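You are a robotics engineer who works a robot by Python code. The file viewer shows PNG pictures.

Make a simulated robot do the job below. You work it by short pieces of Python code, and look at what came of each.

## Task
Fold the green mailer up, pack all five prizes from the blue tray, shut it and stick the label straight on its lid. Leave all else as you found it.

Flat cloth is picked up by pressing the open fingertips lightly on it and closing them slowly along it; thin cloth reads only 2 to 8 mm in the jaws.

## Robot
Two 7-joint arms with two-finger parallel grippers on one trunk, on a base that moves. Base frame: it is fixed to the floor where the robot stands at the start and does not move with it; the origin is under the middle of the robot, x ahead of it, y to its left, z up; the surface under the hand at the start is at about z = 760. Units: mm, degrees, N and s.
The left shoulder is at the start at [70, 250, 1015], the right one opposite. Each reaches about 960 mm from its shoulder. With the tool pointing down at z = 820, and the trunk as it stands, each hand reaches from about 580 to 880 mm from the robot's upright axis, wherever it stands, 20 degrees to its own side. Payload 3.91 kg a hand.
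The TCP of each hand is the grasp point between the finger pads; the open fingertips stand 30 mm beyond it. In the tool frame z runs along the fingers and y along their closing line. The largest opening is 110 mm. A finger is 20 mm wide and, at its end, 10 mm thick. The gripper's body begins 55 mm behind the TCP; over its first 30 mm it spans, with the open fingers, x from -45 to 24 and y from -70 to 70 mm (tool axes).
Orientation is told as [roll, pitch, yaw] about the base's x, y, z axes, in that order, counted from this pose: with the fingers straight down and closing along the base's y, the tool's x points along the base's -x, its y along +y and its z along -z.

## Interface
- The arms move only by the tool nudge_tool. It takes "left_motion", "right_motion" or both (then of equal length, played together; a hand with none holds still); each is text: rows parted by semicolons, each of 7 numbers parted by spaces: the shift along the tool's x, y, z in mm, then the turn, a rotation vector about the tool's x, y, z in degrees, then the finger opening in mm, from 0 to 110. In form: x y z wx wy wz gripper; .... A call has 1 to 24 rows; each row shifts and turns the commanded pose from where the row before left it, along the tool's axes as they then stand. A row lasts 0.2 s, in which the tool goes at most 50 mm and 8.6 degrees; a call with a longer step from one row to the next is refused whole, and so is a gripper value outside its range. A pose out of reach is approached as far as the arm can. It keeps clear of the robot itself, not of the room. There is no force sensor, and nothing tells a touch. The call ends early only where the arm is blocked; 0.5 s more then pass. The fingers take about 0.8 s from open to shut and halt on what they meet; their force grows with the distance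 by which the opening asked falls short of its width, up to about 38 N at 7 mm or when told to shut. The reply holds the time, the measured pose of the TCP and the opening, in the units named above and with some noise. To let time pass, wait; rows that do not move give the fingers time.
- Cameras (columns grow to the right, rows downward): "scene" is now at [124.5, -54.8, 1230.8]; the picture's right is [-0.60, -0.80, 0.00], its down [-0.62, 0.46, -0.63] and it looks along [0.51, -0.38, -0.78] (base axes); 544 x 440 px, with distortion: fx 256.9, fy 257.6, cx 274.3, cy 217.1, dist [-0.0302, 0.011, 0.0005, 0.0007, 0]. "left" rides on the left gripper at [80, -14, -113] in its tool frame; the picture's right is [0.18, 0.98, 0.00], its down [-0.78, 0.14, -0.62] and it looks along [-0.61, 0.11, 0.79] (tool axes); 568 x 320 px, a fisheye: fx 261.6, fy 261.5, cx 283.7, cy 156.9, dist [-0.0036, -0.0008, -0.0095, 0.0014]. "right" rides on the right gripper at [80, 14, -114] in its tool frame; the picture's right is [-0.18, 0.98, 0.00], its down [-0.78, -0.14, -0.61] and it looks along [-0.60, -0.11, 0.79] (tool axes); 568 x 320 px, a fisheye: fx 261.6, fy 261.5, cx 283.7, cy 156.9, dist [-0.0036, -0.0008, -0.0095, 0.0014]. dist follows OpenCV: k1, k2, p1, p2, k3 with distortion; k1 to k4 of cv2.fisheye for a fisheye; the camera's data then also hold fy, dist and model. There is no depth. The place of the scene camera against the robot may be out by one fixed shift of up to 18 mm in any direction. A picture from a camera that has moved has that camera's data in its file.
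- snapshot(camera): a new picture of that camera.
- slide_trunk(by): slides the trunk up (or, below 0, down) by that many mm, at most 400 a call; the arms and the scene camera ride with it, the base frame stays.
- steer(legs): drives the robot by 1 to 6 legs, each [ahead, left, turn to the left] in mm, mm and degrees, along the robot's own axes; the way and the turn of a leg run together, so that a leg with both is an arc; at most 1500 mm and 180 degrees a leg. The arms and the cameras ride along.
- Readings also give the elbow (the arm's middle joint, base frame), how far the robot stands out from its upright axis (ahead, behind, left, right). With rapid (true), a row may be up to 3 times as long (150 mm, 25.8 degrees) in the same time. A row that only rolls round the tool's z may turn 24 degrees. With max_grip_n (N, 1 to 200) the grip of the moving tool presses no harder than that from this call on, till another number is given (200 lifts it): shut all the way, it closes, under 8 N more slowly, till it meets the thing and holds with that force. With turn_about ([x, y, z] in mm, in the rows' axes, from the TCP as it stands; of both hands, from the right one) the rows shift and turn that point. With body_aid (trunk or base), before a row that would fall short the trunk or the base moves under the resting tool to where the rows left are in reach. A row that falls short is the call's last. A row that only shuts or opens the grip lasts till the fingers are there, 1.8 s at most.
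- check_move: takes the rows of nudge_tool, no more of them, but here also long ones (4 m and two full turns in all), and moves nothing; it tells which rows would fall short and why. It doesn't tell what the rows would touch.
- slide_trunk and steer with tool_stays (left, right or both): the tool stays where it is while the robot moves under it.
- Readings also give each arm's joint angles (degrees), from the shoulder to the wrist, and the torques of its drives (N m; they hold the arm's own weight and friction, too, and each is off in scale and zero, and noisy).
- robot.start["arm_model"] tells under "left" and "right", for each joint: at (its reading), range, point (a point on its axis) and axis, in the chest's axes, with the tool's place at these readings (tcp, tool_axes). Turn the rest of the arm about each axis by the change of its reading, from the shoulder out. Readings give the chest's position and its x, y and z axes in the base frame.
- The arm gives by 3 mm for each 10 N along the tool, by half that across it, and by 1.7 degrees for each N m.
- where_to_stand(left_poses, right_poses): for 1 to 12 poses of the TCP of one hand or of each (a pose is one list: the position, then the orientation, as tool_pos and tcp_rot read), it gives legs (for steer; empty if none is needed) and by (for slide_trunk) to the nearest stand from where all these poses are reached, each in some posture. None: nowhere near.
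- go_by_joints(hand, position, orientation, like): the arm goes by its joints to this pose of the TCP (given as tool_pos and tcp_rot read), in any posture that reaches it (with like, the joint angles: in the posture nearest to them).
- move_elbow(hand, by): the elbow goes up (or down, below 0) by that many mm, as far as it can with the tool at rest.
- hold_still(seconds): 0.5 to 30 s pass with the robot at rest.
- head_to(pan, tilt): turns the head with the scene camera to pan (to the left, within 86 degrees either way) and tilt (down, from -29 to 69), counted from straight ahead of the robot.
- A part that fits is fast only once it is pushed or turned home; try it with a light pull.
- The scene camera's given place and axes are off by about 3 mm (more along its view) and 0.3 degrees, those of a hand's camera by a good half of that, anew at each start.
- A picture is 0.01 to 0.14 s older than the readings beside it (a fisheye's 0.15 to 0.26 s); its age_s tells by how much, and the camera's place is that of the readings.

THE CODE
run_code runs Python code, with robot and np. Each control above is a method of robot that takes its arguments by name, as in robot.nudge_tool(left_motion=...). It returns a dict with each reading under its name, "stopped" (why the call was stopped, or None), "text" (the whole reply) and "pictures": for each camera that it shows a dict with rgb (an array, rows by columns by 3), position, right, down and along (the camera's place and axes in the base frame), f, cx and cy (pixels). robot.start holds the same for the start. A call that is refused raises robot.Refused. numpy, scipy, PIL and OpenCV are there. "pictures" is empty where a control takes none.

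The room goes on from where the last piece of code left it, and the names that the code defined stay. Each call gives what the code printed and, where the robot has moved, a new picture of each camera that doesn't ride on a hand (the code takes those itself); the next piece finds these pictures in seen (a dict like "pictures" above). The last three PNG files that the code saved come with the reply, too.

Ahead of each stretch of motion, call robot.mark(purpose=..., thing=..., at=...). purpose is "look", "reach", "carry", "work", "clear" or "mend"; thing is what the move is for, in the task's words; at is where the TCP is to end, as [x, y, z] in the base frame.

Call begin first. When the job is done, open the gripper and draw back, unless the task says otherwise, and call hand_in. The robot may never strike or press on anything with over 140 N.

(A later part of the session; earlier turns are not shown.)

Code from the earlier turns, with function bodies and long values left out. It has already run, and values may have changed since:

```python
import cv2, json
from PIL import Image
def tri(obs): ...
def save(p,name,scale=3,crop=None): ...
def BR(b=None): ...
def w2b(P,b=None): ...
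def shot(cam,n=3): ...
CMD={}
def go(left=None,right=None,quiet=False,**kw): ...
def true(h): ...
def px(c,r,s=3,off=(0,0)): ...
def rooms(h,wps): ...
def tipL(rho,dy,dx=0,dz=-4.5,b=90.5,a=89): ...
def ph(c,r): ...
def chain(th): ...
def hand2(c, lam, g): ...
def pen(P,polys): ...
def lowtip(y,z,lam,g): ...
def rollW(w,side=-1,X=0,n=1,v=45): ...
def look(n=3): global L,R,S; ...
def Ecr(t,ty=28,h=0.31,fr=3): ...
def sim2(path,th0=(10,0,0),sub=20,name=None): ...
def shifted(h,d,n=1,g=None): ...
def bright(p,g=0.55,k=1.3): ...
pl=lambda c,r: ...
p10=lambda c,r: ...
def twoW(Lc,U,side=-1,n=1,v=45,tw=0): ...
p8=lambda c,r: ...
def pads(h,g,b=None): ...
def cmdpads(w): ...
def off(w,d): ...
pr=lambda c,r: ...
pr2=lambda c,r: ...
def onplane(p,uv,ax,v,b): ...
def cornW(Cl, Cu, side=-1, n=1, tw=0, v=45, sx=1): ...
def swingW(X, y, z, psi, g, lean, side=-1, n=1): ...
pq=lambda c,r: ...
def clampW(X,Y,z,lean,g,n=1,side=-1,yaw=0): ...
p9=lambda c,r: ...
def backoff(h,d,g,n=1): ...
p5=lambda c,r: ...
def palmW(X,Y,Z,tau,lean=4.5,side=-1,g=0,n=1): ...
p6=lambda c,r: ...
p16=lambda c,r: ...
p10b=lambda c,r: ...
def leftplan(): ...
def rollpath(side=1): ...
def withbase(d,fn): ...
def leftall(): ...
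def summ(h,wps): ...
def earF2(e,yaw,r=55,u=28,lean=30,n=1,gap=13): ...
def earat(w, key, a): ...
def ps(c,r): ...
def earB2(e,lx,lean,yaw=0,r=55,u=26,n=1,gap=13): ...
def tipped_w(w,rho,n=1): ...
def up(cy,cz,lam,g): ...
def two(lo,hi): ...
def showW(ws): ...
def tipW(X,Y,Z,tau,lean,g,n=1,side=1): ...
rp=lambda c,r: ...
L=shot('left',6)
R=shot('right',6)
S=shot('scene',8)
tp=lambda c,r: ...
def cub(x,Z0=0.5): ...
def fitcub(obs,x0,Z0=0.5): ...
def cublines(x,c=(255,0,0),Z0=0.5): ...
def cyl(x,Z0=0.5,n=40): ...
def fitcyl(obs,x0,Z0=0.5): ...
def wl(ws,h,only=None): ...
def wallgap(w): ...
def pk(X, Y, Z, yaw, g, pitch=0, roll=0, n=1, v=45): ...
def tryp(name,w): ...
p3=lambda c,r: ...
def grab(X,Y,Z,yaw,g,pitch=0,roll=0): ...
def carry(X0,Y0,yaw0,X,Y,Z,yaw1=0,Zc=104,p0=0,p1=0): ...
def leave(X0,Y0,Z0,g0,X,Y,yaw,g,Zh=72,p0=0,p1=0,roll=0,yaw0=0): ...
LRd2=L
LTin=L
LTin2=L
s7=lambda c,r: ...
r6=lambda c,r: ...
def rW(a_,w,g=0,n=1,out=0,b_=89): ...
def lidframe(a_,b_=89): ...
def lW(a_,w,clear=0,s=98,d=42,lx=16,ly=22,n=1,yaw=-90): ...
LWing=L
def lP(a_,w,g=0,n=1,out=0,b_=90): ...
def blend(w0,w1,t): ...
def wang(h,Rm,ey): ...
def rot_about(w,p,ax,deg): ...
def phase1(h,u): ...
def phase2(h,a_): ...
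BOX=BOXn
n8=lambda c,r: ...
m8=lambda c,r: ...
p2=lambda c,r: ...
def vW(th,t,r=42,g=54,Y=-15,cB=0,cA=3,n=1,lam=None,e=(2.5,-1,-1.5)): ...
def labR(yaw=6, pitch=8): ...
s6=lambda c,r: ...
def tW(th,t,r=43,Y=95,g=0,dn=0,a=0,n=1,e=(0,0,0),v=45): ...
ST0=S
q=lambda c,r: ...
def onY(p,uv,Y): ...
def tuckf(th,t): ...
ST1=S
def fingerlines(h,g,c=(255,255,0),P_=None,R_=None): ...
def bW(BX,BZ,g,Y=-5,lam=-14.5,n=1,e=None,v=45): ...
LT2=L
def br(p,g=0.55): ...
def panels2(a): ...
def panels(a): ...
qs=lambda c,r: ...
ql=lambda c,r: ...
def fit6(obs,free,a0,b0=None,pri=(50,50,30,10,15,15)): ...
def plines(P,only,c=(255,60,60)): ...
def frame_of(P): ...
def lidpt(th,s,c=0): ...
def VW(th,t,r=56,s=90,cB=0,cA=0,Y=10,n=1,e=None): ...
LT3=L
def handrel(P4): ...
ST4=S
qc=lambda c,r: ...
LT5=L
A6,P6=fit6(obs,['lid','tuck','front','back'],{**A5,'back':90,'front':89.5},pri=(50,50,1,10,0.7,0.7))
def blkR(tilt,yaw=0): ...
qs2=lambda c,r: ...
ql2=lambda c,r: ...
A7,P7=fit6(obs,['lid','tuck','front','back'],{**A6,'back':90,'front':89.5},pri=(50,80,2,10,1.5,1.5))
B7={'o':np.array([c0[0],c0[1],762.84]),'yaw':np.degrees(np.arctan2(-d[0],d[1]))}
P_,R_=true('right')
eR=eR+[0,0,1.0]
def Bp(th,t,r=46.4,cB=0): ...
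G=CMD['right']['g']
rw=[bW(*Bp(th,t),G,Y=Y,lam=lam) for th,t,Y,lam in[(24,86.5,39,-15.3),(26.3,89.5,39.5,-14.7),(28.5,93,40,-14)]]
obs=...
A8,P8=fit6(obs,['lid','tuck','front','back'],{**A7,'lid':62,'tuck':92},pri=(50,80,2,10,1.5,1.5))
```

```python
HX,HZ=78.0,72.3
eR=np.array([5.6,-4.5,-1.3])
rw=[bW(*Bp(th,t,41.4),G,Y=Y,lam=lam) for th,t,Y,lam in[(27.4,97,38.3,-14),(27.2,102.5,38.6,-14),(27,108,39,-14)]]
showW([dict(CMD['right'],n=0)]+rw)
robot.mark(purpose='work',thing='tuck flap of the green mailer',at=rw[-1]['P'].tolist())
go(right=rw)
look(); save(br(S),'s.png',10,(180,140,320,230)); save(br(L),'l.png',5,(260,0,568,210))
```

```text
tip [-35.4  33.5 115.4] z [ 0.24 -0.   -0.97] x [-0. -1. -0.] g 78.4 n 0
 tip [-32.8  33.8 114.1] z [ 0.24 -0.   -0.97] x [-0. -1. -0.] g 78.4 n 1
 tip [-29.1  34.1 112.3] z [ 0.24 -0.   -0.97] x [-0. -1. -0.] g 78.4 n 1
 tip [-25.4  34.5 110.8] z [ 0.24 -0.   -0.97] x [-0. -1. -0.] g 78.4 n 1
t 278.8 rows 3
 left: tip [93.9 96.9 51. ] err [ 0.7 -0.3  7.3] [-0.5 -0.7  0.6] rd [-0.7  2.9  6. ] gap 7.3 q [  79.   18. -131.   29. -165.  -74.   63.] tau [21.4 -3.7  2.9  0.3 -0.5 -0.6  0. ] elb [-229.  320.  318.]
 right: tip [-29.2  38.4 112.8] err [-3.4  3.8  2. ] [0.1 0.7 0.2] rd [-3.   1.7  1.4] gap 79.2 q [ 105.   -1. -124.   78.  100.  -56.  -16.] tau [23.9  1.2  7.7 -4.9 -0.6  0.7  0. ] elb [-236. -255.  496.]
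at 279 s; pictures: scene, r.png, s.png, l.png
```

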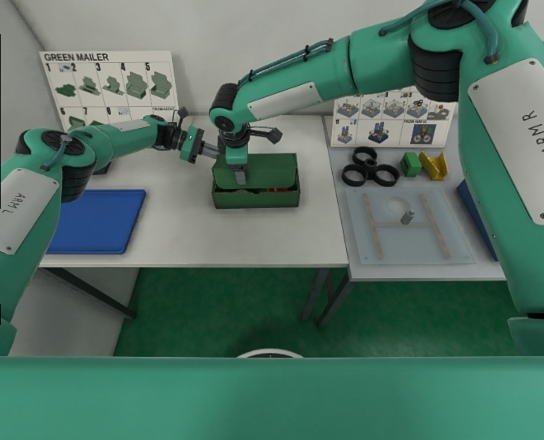

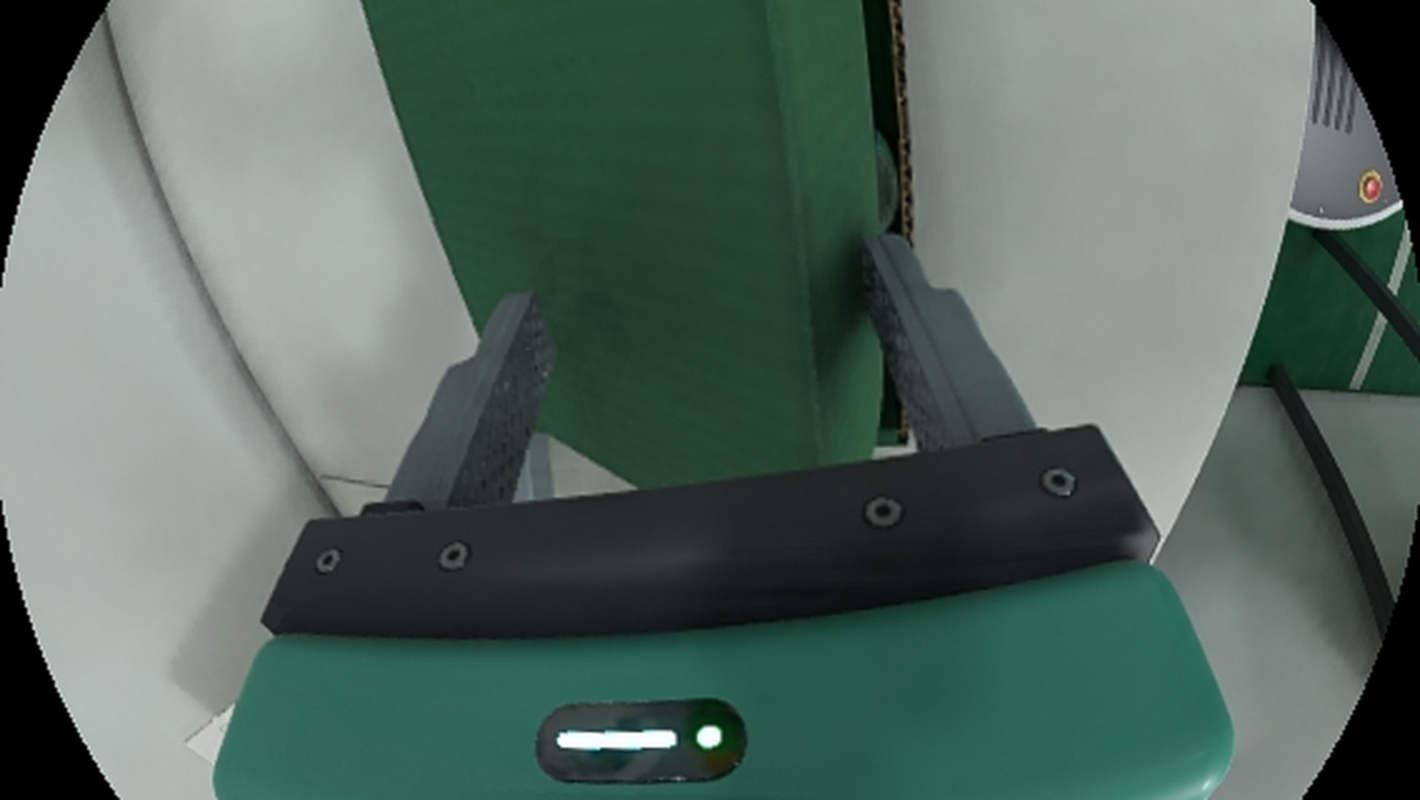

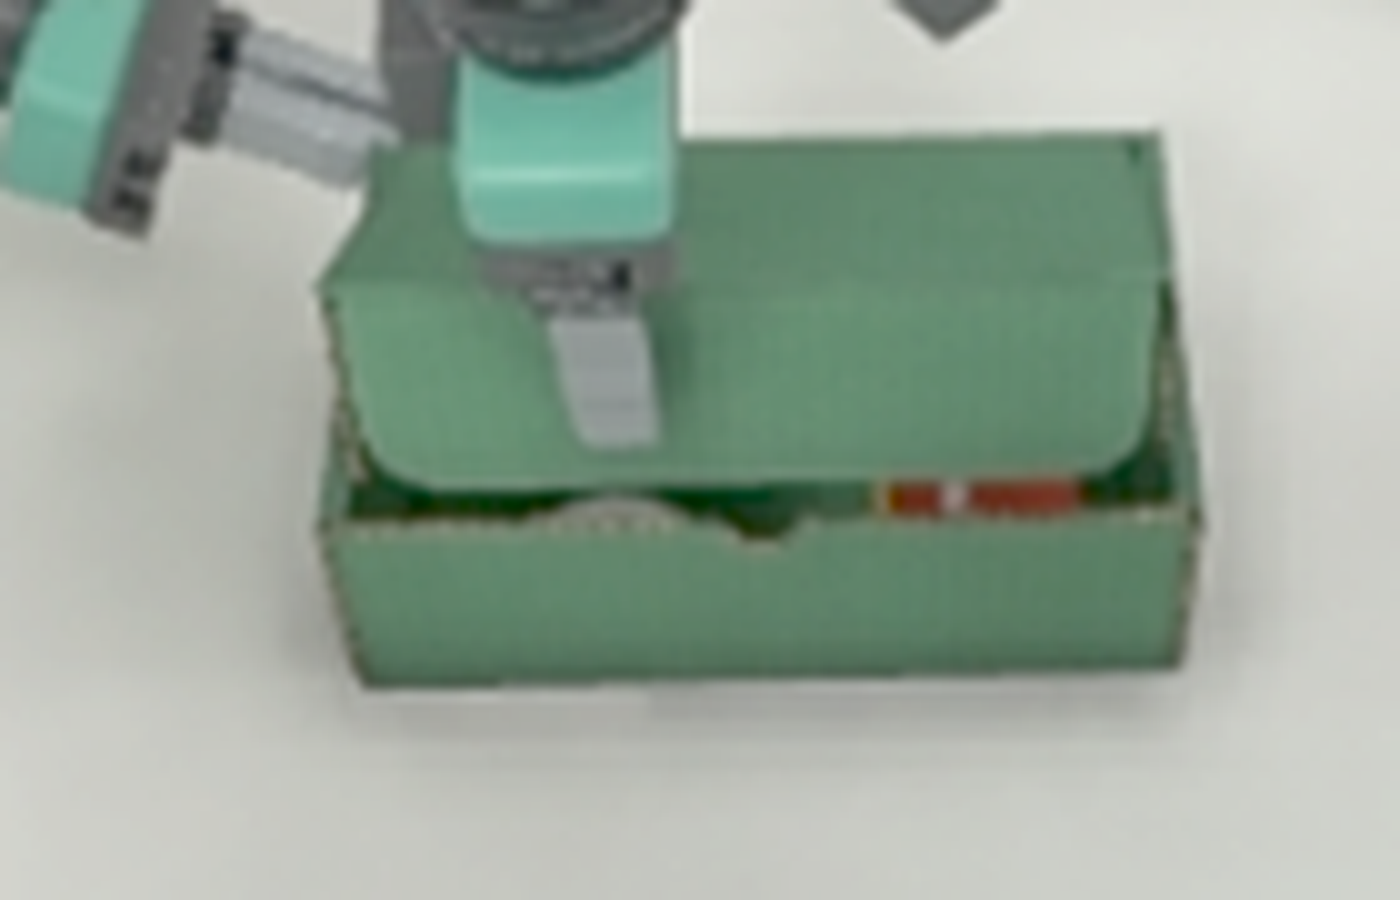

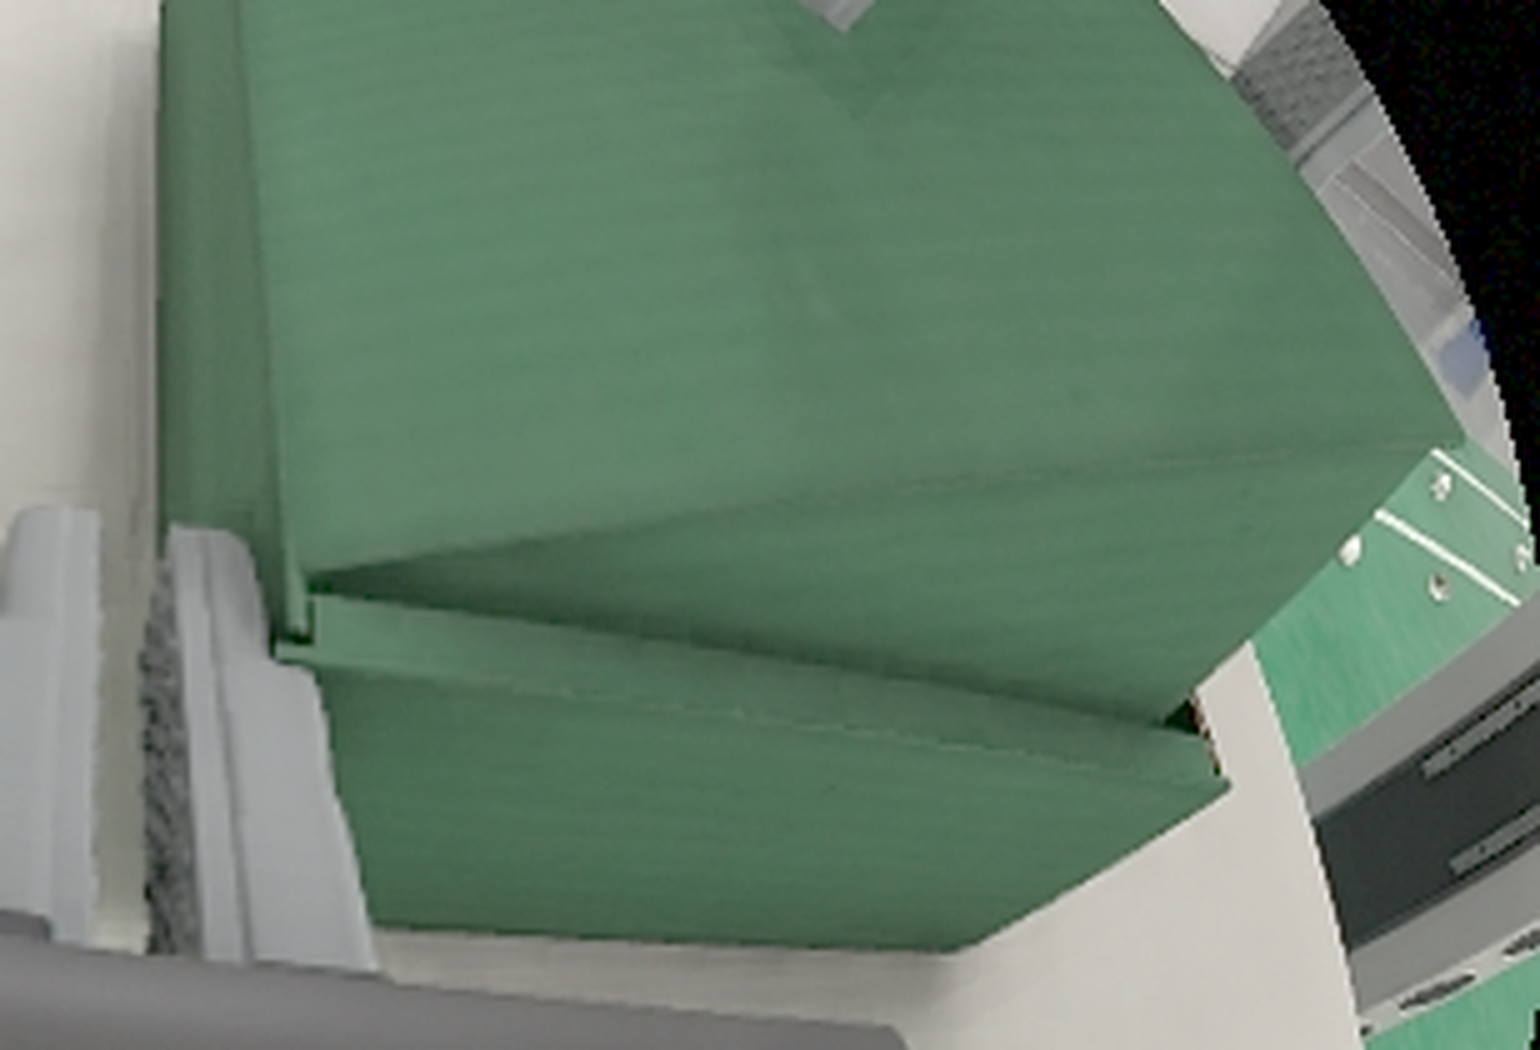

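```python
LT8=L; ST8=S; RT8=R
R=shot('right',8)
save(br(R,0.45),'a.png',10,(310,0,400,130))
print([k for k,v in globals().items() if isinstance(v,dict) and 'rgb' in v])
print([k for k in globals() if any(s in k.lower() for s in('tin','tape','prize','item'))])
print(w2b(R['position']).round(1),w2b(S['position']).round(1))
```

```text
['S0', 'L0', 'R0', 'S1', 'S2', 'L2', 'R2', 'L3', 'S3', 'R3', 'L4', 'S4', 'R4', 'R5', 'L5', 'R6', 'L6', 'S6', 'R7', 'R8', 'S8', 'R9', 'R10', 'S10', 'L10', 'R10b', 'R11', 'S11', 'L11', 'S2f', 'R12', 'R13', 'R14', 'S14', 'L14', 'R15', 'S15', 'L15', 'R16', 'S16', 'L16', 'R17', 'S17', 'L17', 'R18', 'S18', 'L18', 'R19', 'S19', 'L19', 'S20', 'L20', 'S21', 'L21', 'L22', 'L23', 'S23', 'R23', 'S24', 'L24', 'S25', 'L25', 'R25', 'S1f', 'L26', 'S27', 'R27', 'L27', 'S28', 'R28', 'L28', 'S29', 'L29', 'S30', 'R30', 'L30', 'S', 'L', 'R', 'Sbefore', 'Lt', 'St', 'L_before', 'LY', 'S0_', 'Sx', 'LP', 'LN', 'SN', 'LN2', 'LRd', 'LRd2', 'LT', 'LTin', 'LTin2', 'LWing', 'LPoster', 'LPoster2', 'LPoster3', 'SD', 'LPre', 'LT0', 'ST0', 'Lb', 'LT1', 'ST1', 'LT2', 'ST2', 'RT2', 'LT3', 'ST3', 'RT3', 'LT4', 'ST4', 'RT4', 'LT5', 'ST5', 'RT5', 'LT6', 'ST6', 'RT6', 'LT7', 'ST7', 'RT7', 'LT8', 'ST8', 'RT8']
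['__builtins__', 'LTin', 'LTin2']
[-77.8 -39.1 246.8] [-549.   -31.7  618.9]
at 279 s; pictures: a.png
```

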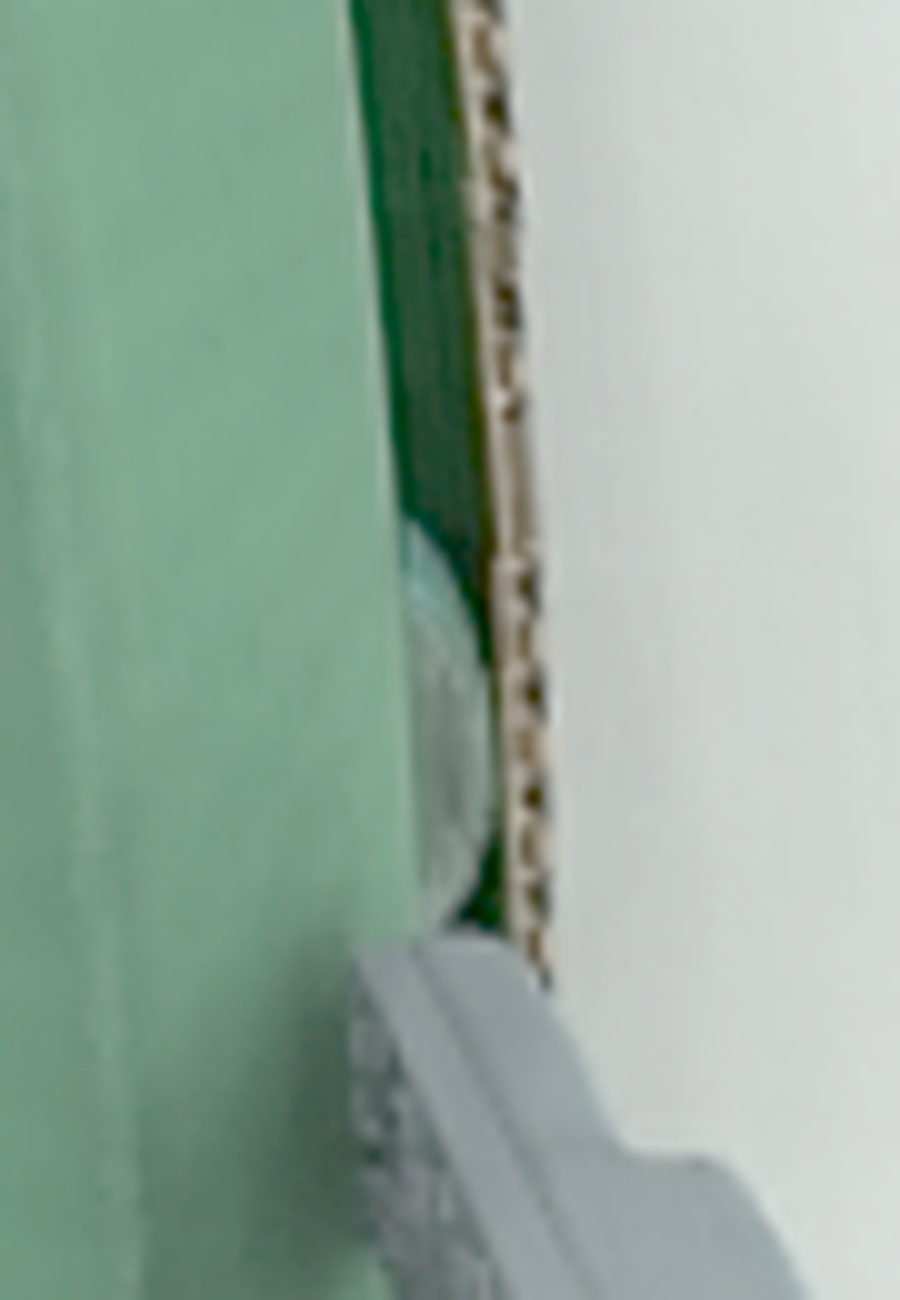

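```python
save(br(LTin,0.7),'a.png',2.5); save(br(LTin2,0.7),'b.png',2.5); save(br(LWing,0.7),'c.png',2.5)
```

```text
at 279 s; pictures: a.png, b.png, c.png
```

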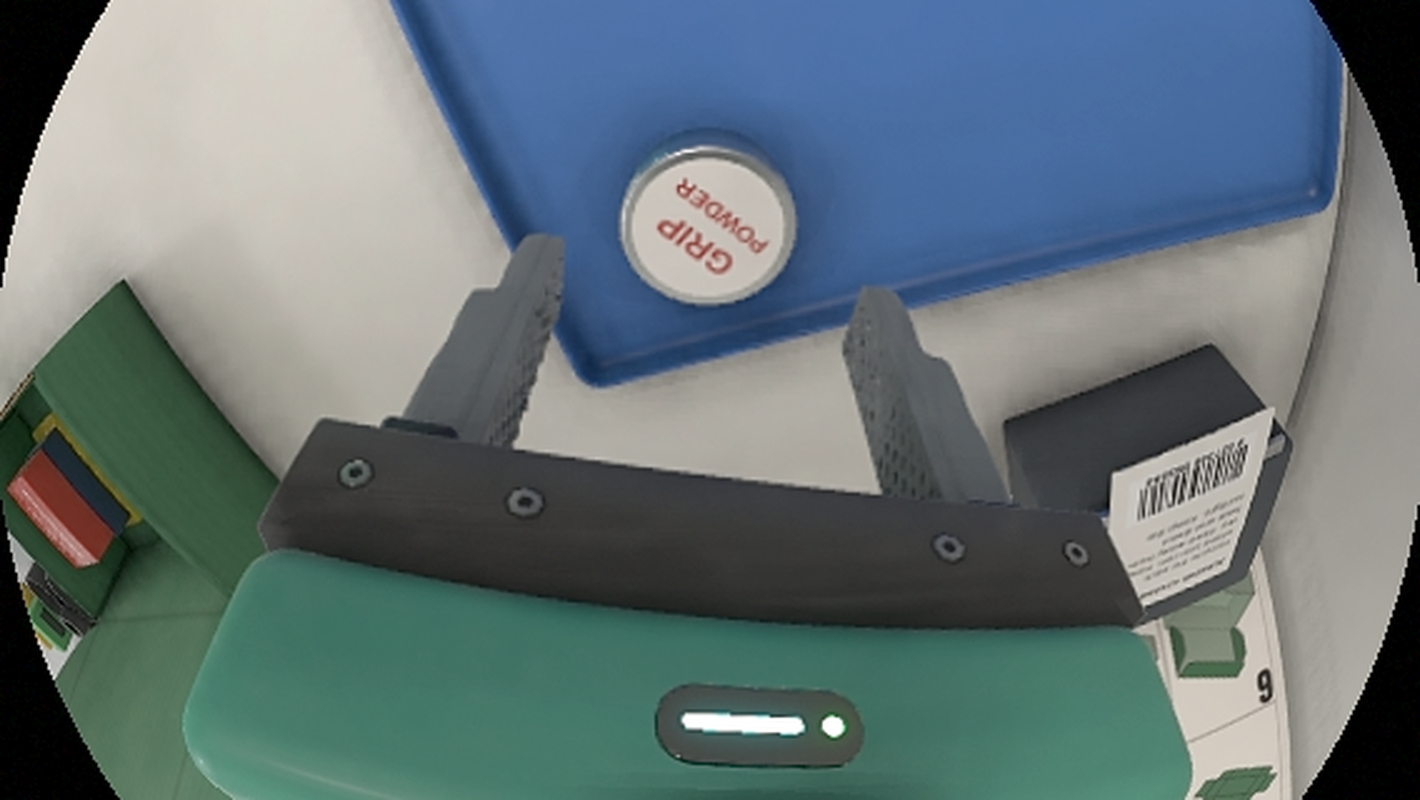

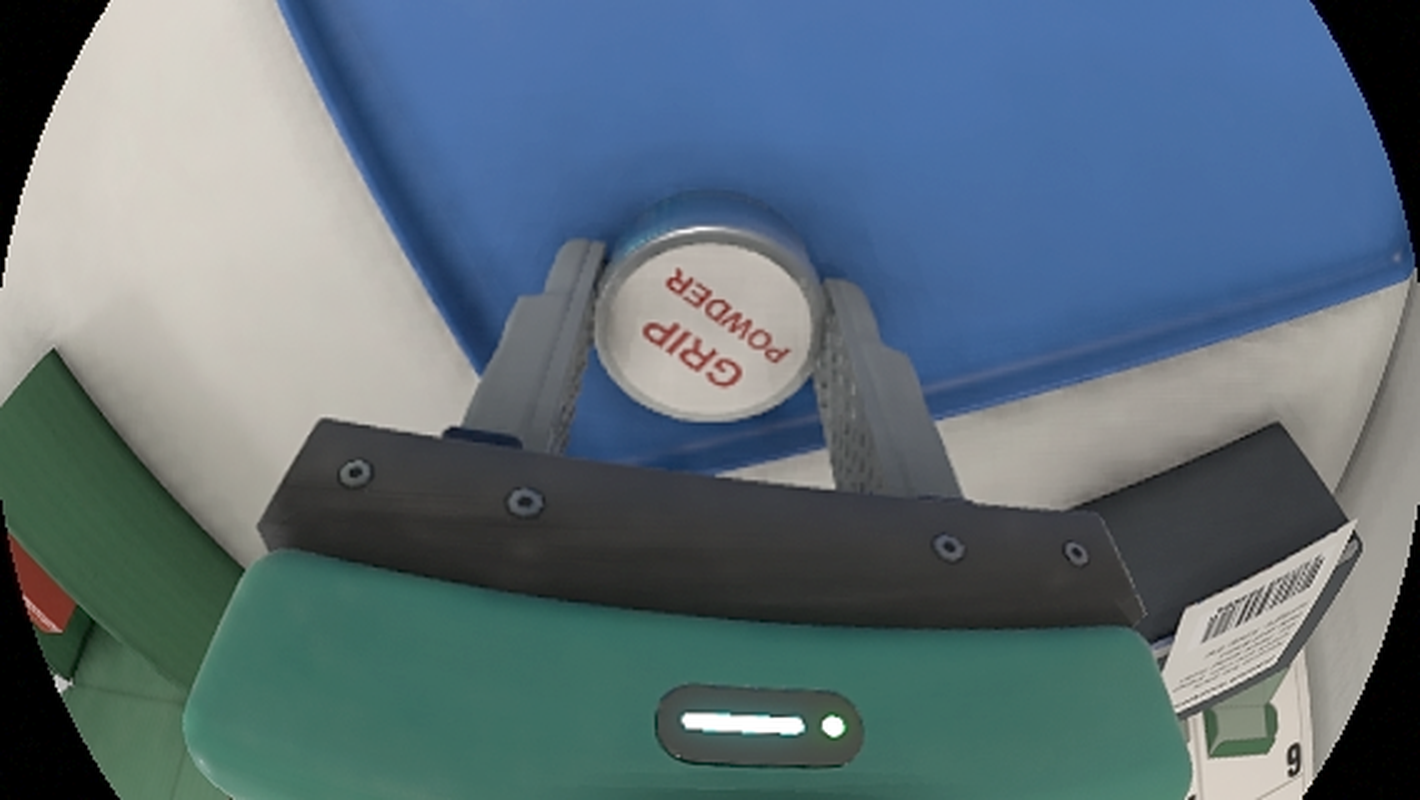

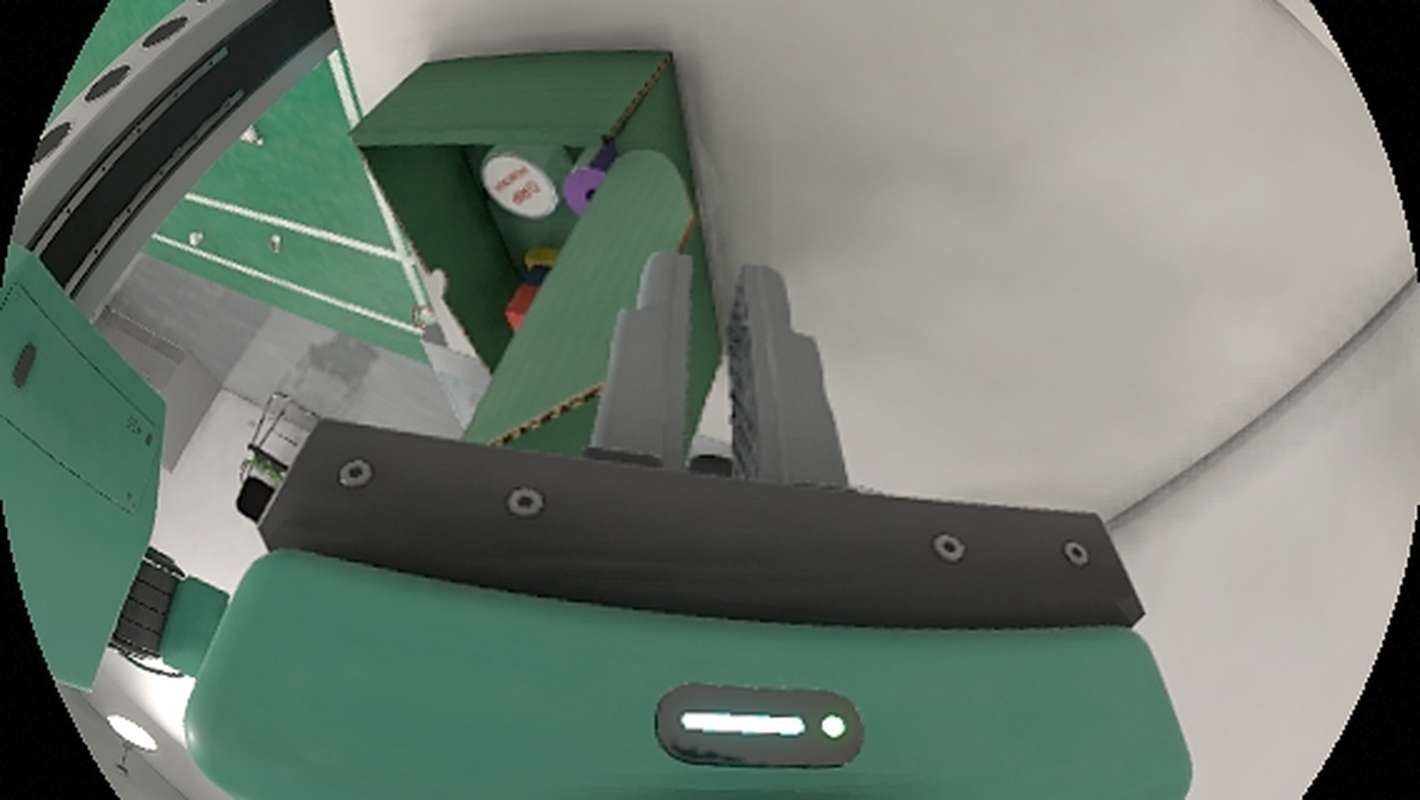

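```python
for a_,b_ in[((722,266),(728,378)),((680,187),(673,277)),((762,245),(783,352))]:
    try:
        r=tri([(LTin,ph(*a_)),(LTin2,ph(*b_))]); print(r)
    except Exception as e: print(e); break
# diameter at a trial height
for Z in(15,20,25,30):
    a_=onplane(LTin2,ph(594,318),2,Z,BOX); b_=onplane(LTin2,ph(826,322),2,Z,BOX); a2=onplane(LTin,ph(619,222),2,Z,BOX); b2=onplane(LTin,ph(797,228),2,Z,BOX)
    print(Z,np.linalg.norm(a_-b_).round(1),np.linalg.norm(a2-b2).round(1),((a_+b_)/2).round(1),((a2+b2)/2).round(1))
qr=lambda c,r: px(c,r,10,(310,0))
for nm,uv,Z in[('tin front',qr(492,770),25),('tin r',qr(410,518),25),('tin l',qr(440,925),25),('wall inner',qr(504,770),72),('wall outer',qr(550,770),72),('wall inner top',qr(455,20),72),('tuck tip',qr(412,770),78),('tuck tip top',qr(352,10),78),('floor top',qr(400,10),0)]:
    print(nm,onplane(R,uv,2,Z,BOX).round(1))
for Z in(20,25,30): print('tin far',Z,onplane(S,qs2(620,497),2,Z,BOX).round(1))
save(br(S,0.5),'a.png',20,(215,175,300,205)); save(br(LT5,0.4),'b.png',14,(220,40,290,140))
```

```text
(array([463.89,  28.  , 779.91]), [0.35807581501191743, 0.35807581501187175])
(array([435.64,  24.95, 773.71]), [0.39599601557920866, 0.3959960155792395])
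(array([461.94,  42.81, 778.97]), [0.27362400940315657, 0.2736240094031918])
15 55.7 56.4 [-59.9 416.7  15. ] [-57.4 416.3  15. ]
20 53.6 55.0 [-62.9 417.7  20. ] [-59.5 417.   20. ]
25 51.5 53.5 [-65.8 418.7  25. ] [-61.5 417.8  25. ]
30 49.4 52.0 [-68.8 419.7  30. ] [-63.6 418.5  30. ]
tin front [-77.7  49.6  25. ]
tin r [-71.9  25.7  25. ]
tin l [-72.3  64.9  25. ]
wall inner [-78.6  30.8  72. ]
wall outer [-81.8  30.9  72. ]
wall inner top [-79.2 -22.2  72. ]
tuck tip [-72.3  28.3  78. ]
tuck tip top [-72.9 -23.7  78. ]
floor top [-74.9 -16.4   0. ]
tin far 20 [-25.4  43.9  20. ]
tin far 25 [-29.7  43.2  25. ]
tin far 30 [-34.1  42.6  30. ]
at 279 s; pictures: a.png, b.png
```

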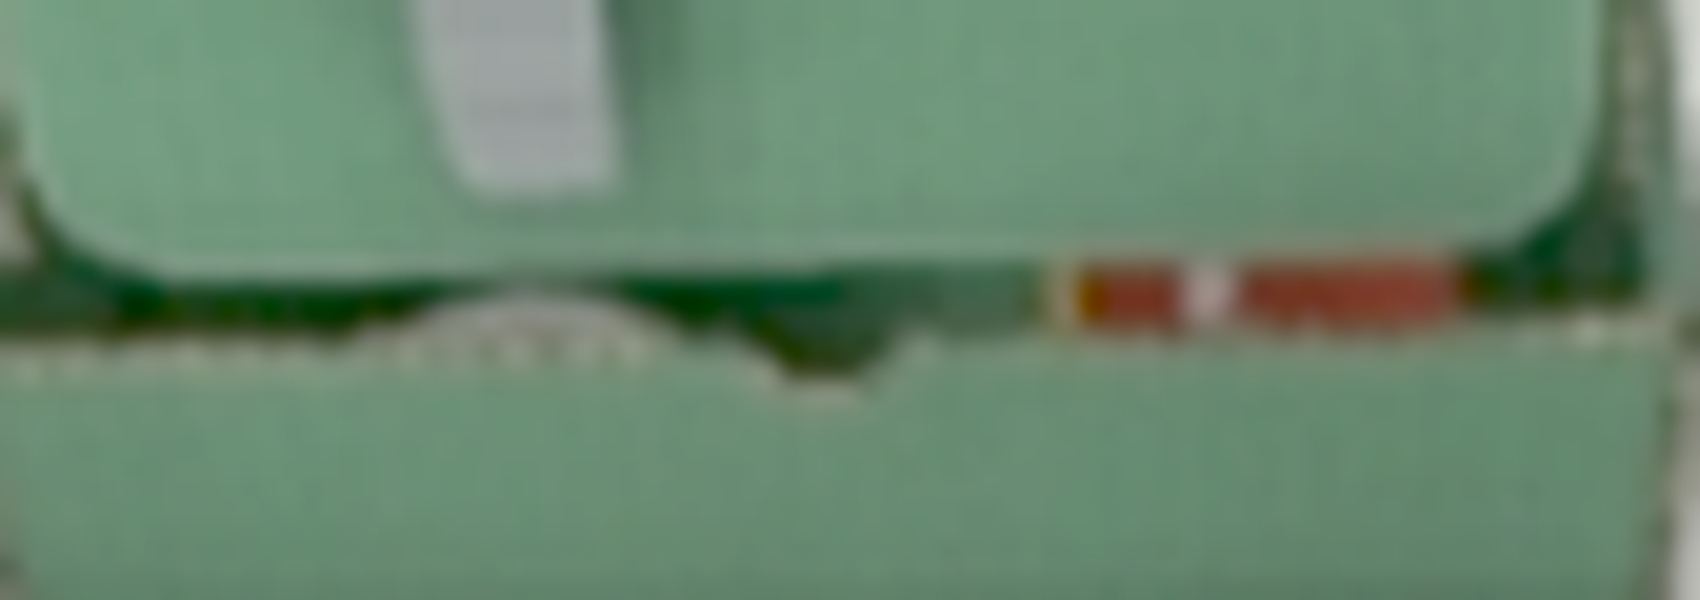

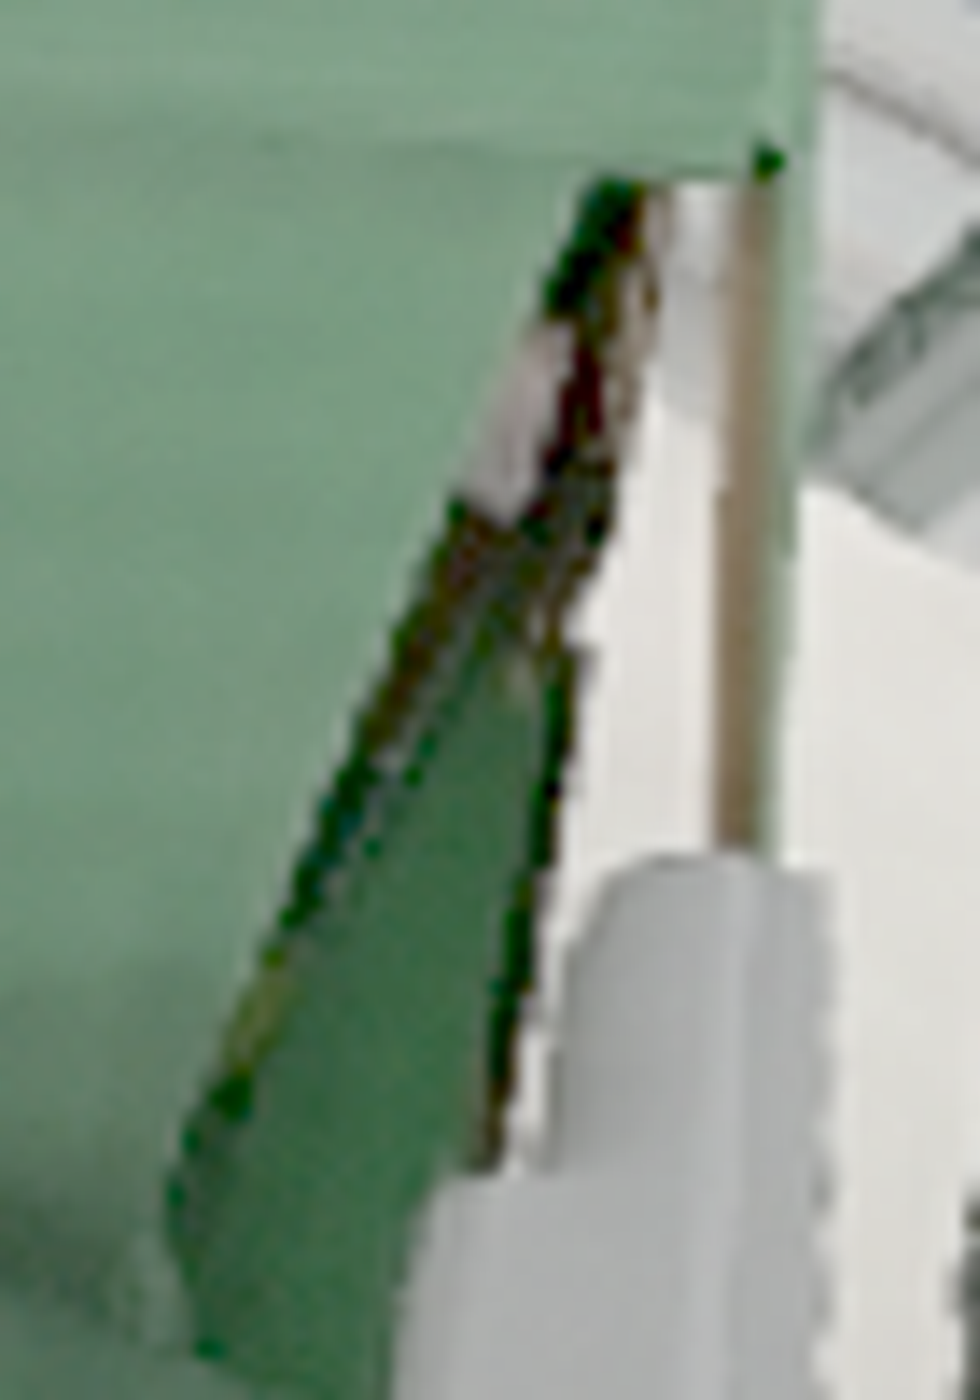

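```python
def poseB(P):
    c0=P['base'].mean(0); d=P['base'][3]-P['base'][0]
    return {'o':np.array([c0[0],c0[1],762.84]),'yaw':np.degrees(np.arctan2(-d[0],d[1]))}
b6=poseB(P6); q14=lambda c,r: px(c,r,14,(220,40))
for nm,uv in[('white',(520,420)),('red front',(595,400)),('red low',(480,560)),('red side end',(400,740)),('navy',(350,830)),('yellow',(265,1010))]:
    print(nm,'Z57',onplane(LT5,q14(*uv),2,57,b6).round(0),'Y-30',onplane(LT5,q14(*uv),1,-30,b6).round(0),'Y-18',onplane(LT5,q14(*uv),1,-18,b6).round(0))
q20=lambda c,r: px(c,r,20,(215,175))
for nm,uv in[('red TL',(1090,260)),('red BL',(1090,335)),('red TR',(1465,255)),('white',(1210,295)),('yellow',(1055,300))]: print(nm,onplane(S,q20(*uv),2,57,BOX).round(0),onplane(S,q20(*uv),2,20,BOX).round(0))
save(br(LT3,0.35),'a.png',10,(170,60,260,160)); save(br(LT2,0.35),'b.png',10,(200,60,270,160)); save(br(LRd2,0.7),'c.png',2.5)
```

```text
white Z57 [-72. -74.  57.] Y-30 [-69. -30.  72.] Y-18 [-69. -18.  76.]
red front Z57 [-79. -89.  57.] Y-30 [-74. -30.  76.] Y-18 [-73. -18.  80.]
red low Z57 [-72. -36.  57.] Y-30 [-72. -30.  59.] Y-18 [-71. -18.  64.]
red side end Z57 [-70.   4.  57.] Y-30 [-73. -30.  41.] Y-18 [-72. -18.  47.]
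navy Z57 [-69.  22.  57.] Y-30 [-73. -30.  32.] Y-18 [-72. -18.  38.]
yellow Z57 [-67.  51.  57.] Y-30 [-74. -30.  12.] Y-18 [-73. -18.  19.]
red TL [-54. -40.  57.] [-21. -41.  20.]
red BL [-68. -40.  57.] [-36. -40.  20.]
red TR [-54. -95.  57.] [-22. -99.  20.]
white [-61. -57.  57.] [-29. -59.  20.]
yellow [-61. -35.  57.] [-29. -35.  20.]
at 279 s; pictures: a.png, b.png, c.png
```

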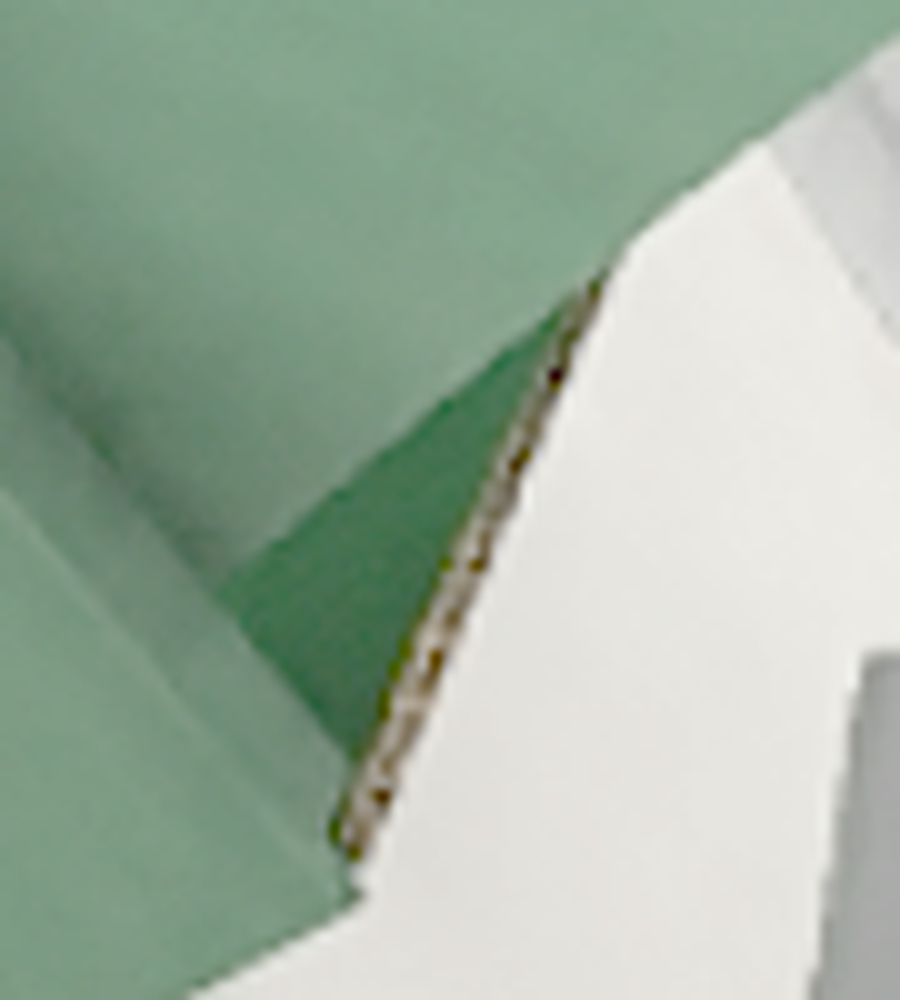

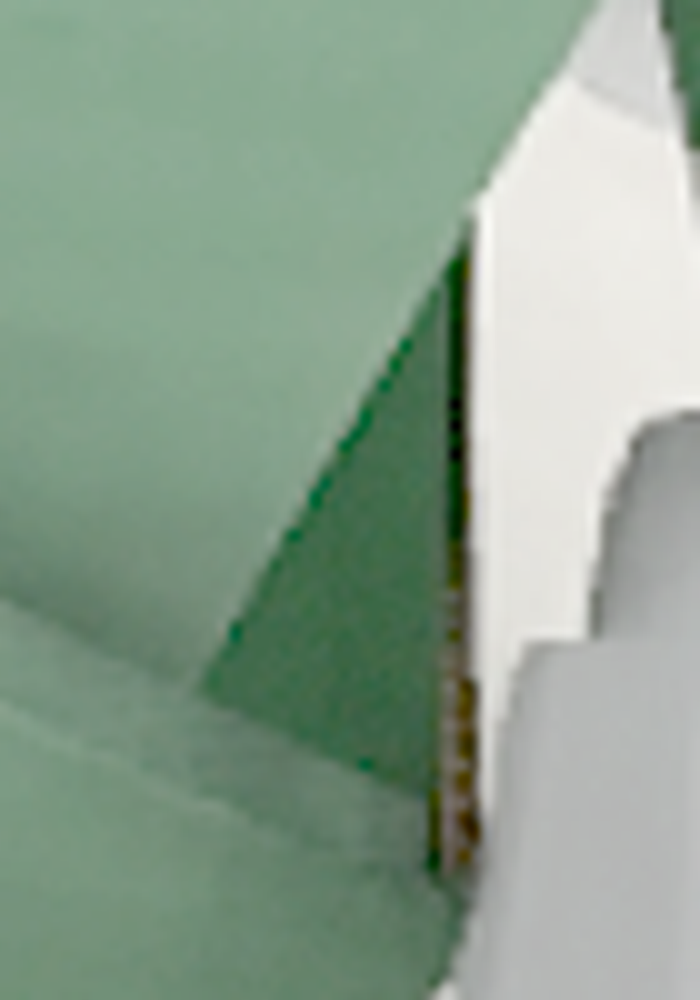

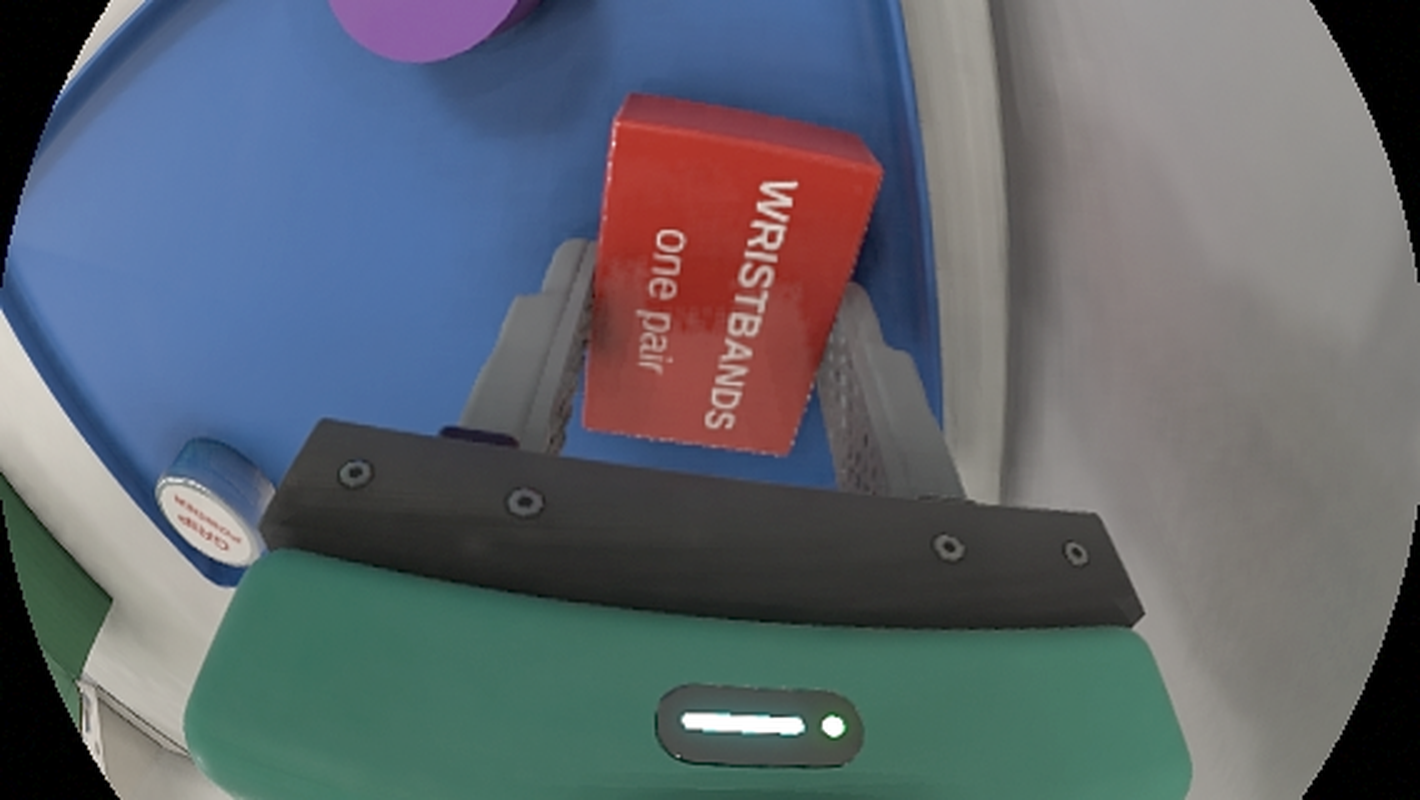

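```python
ims=[]
for p in(ST0,ST1,ST4):
    a=np.asarray(br(p,0.5)['rgb']).astype(np.uint8)[178:218,195:300]; ims.append(cv2.resize(a,None,fx=12,fy=12,interpolation=cv2.INTER_CUBIC))
Image.fromarray(np.vstack(ims)).save('a.png')
save(br(LWing,0.6),'b.png',7,(130,10,300,170))
b0_={'o':np.array([437.7,-369.4,762.84]),'yaw':-3.1}
print(w2b(ST0['position'],b0_))
```

```text
[-493.35  -57.13  617.29]
at 279 s; pictures: a.png, b.png
```

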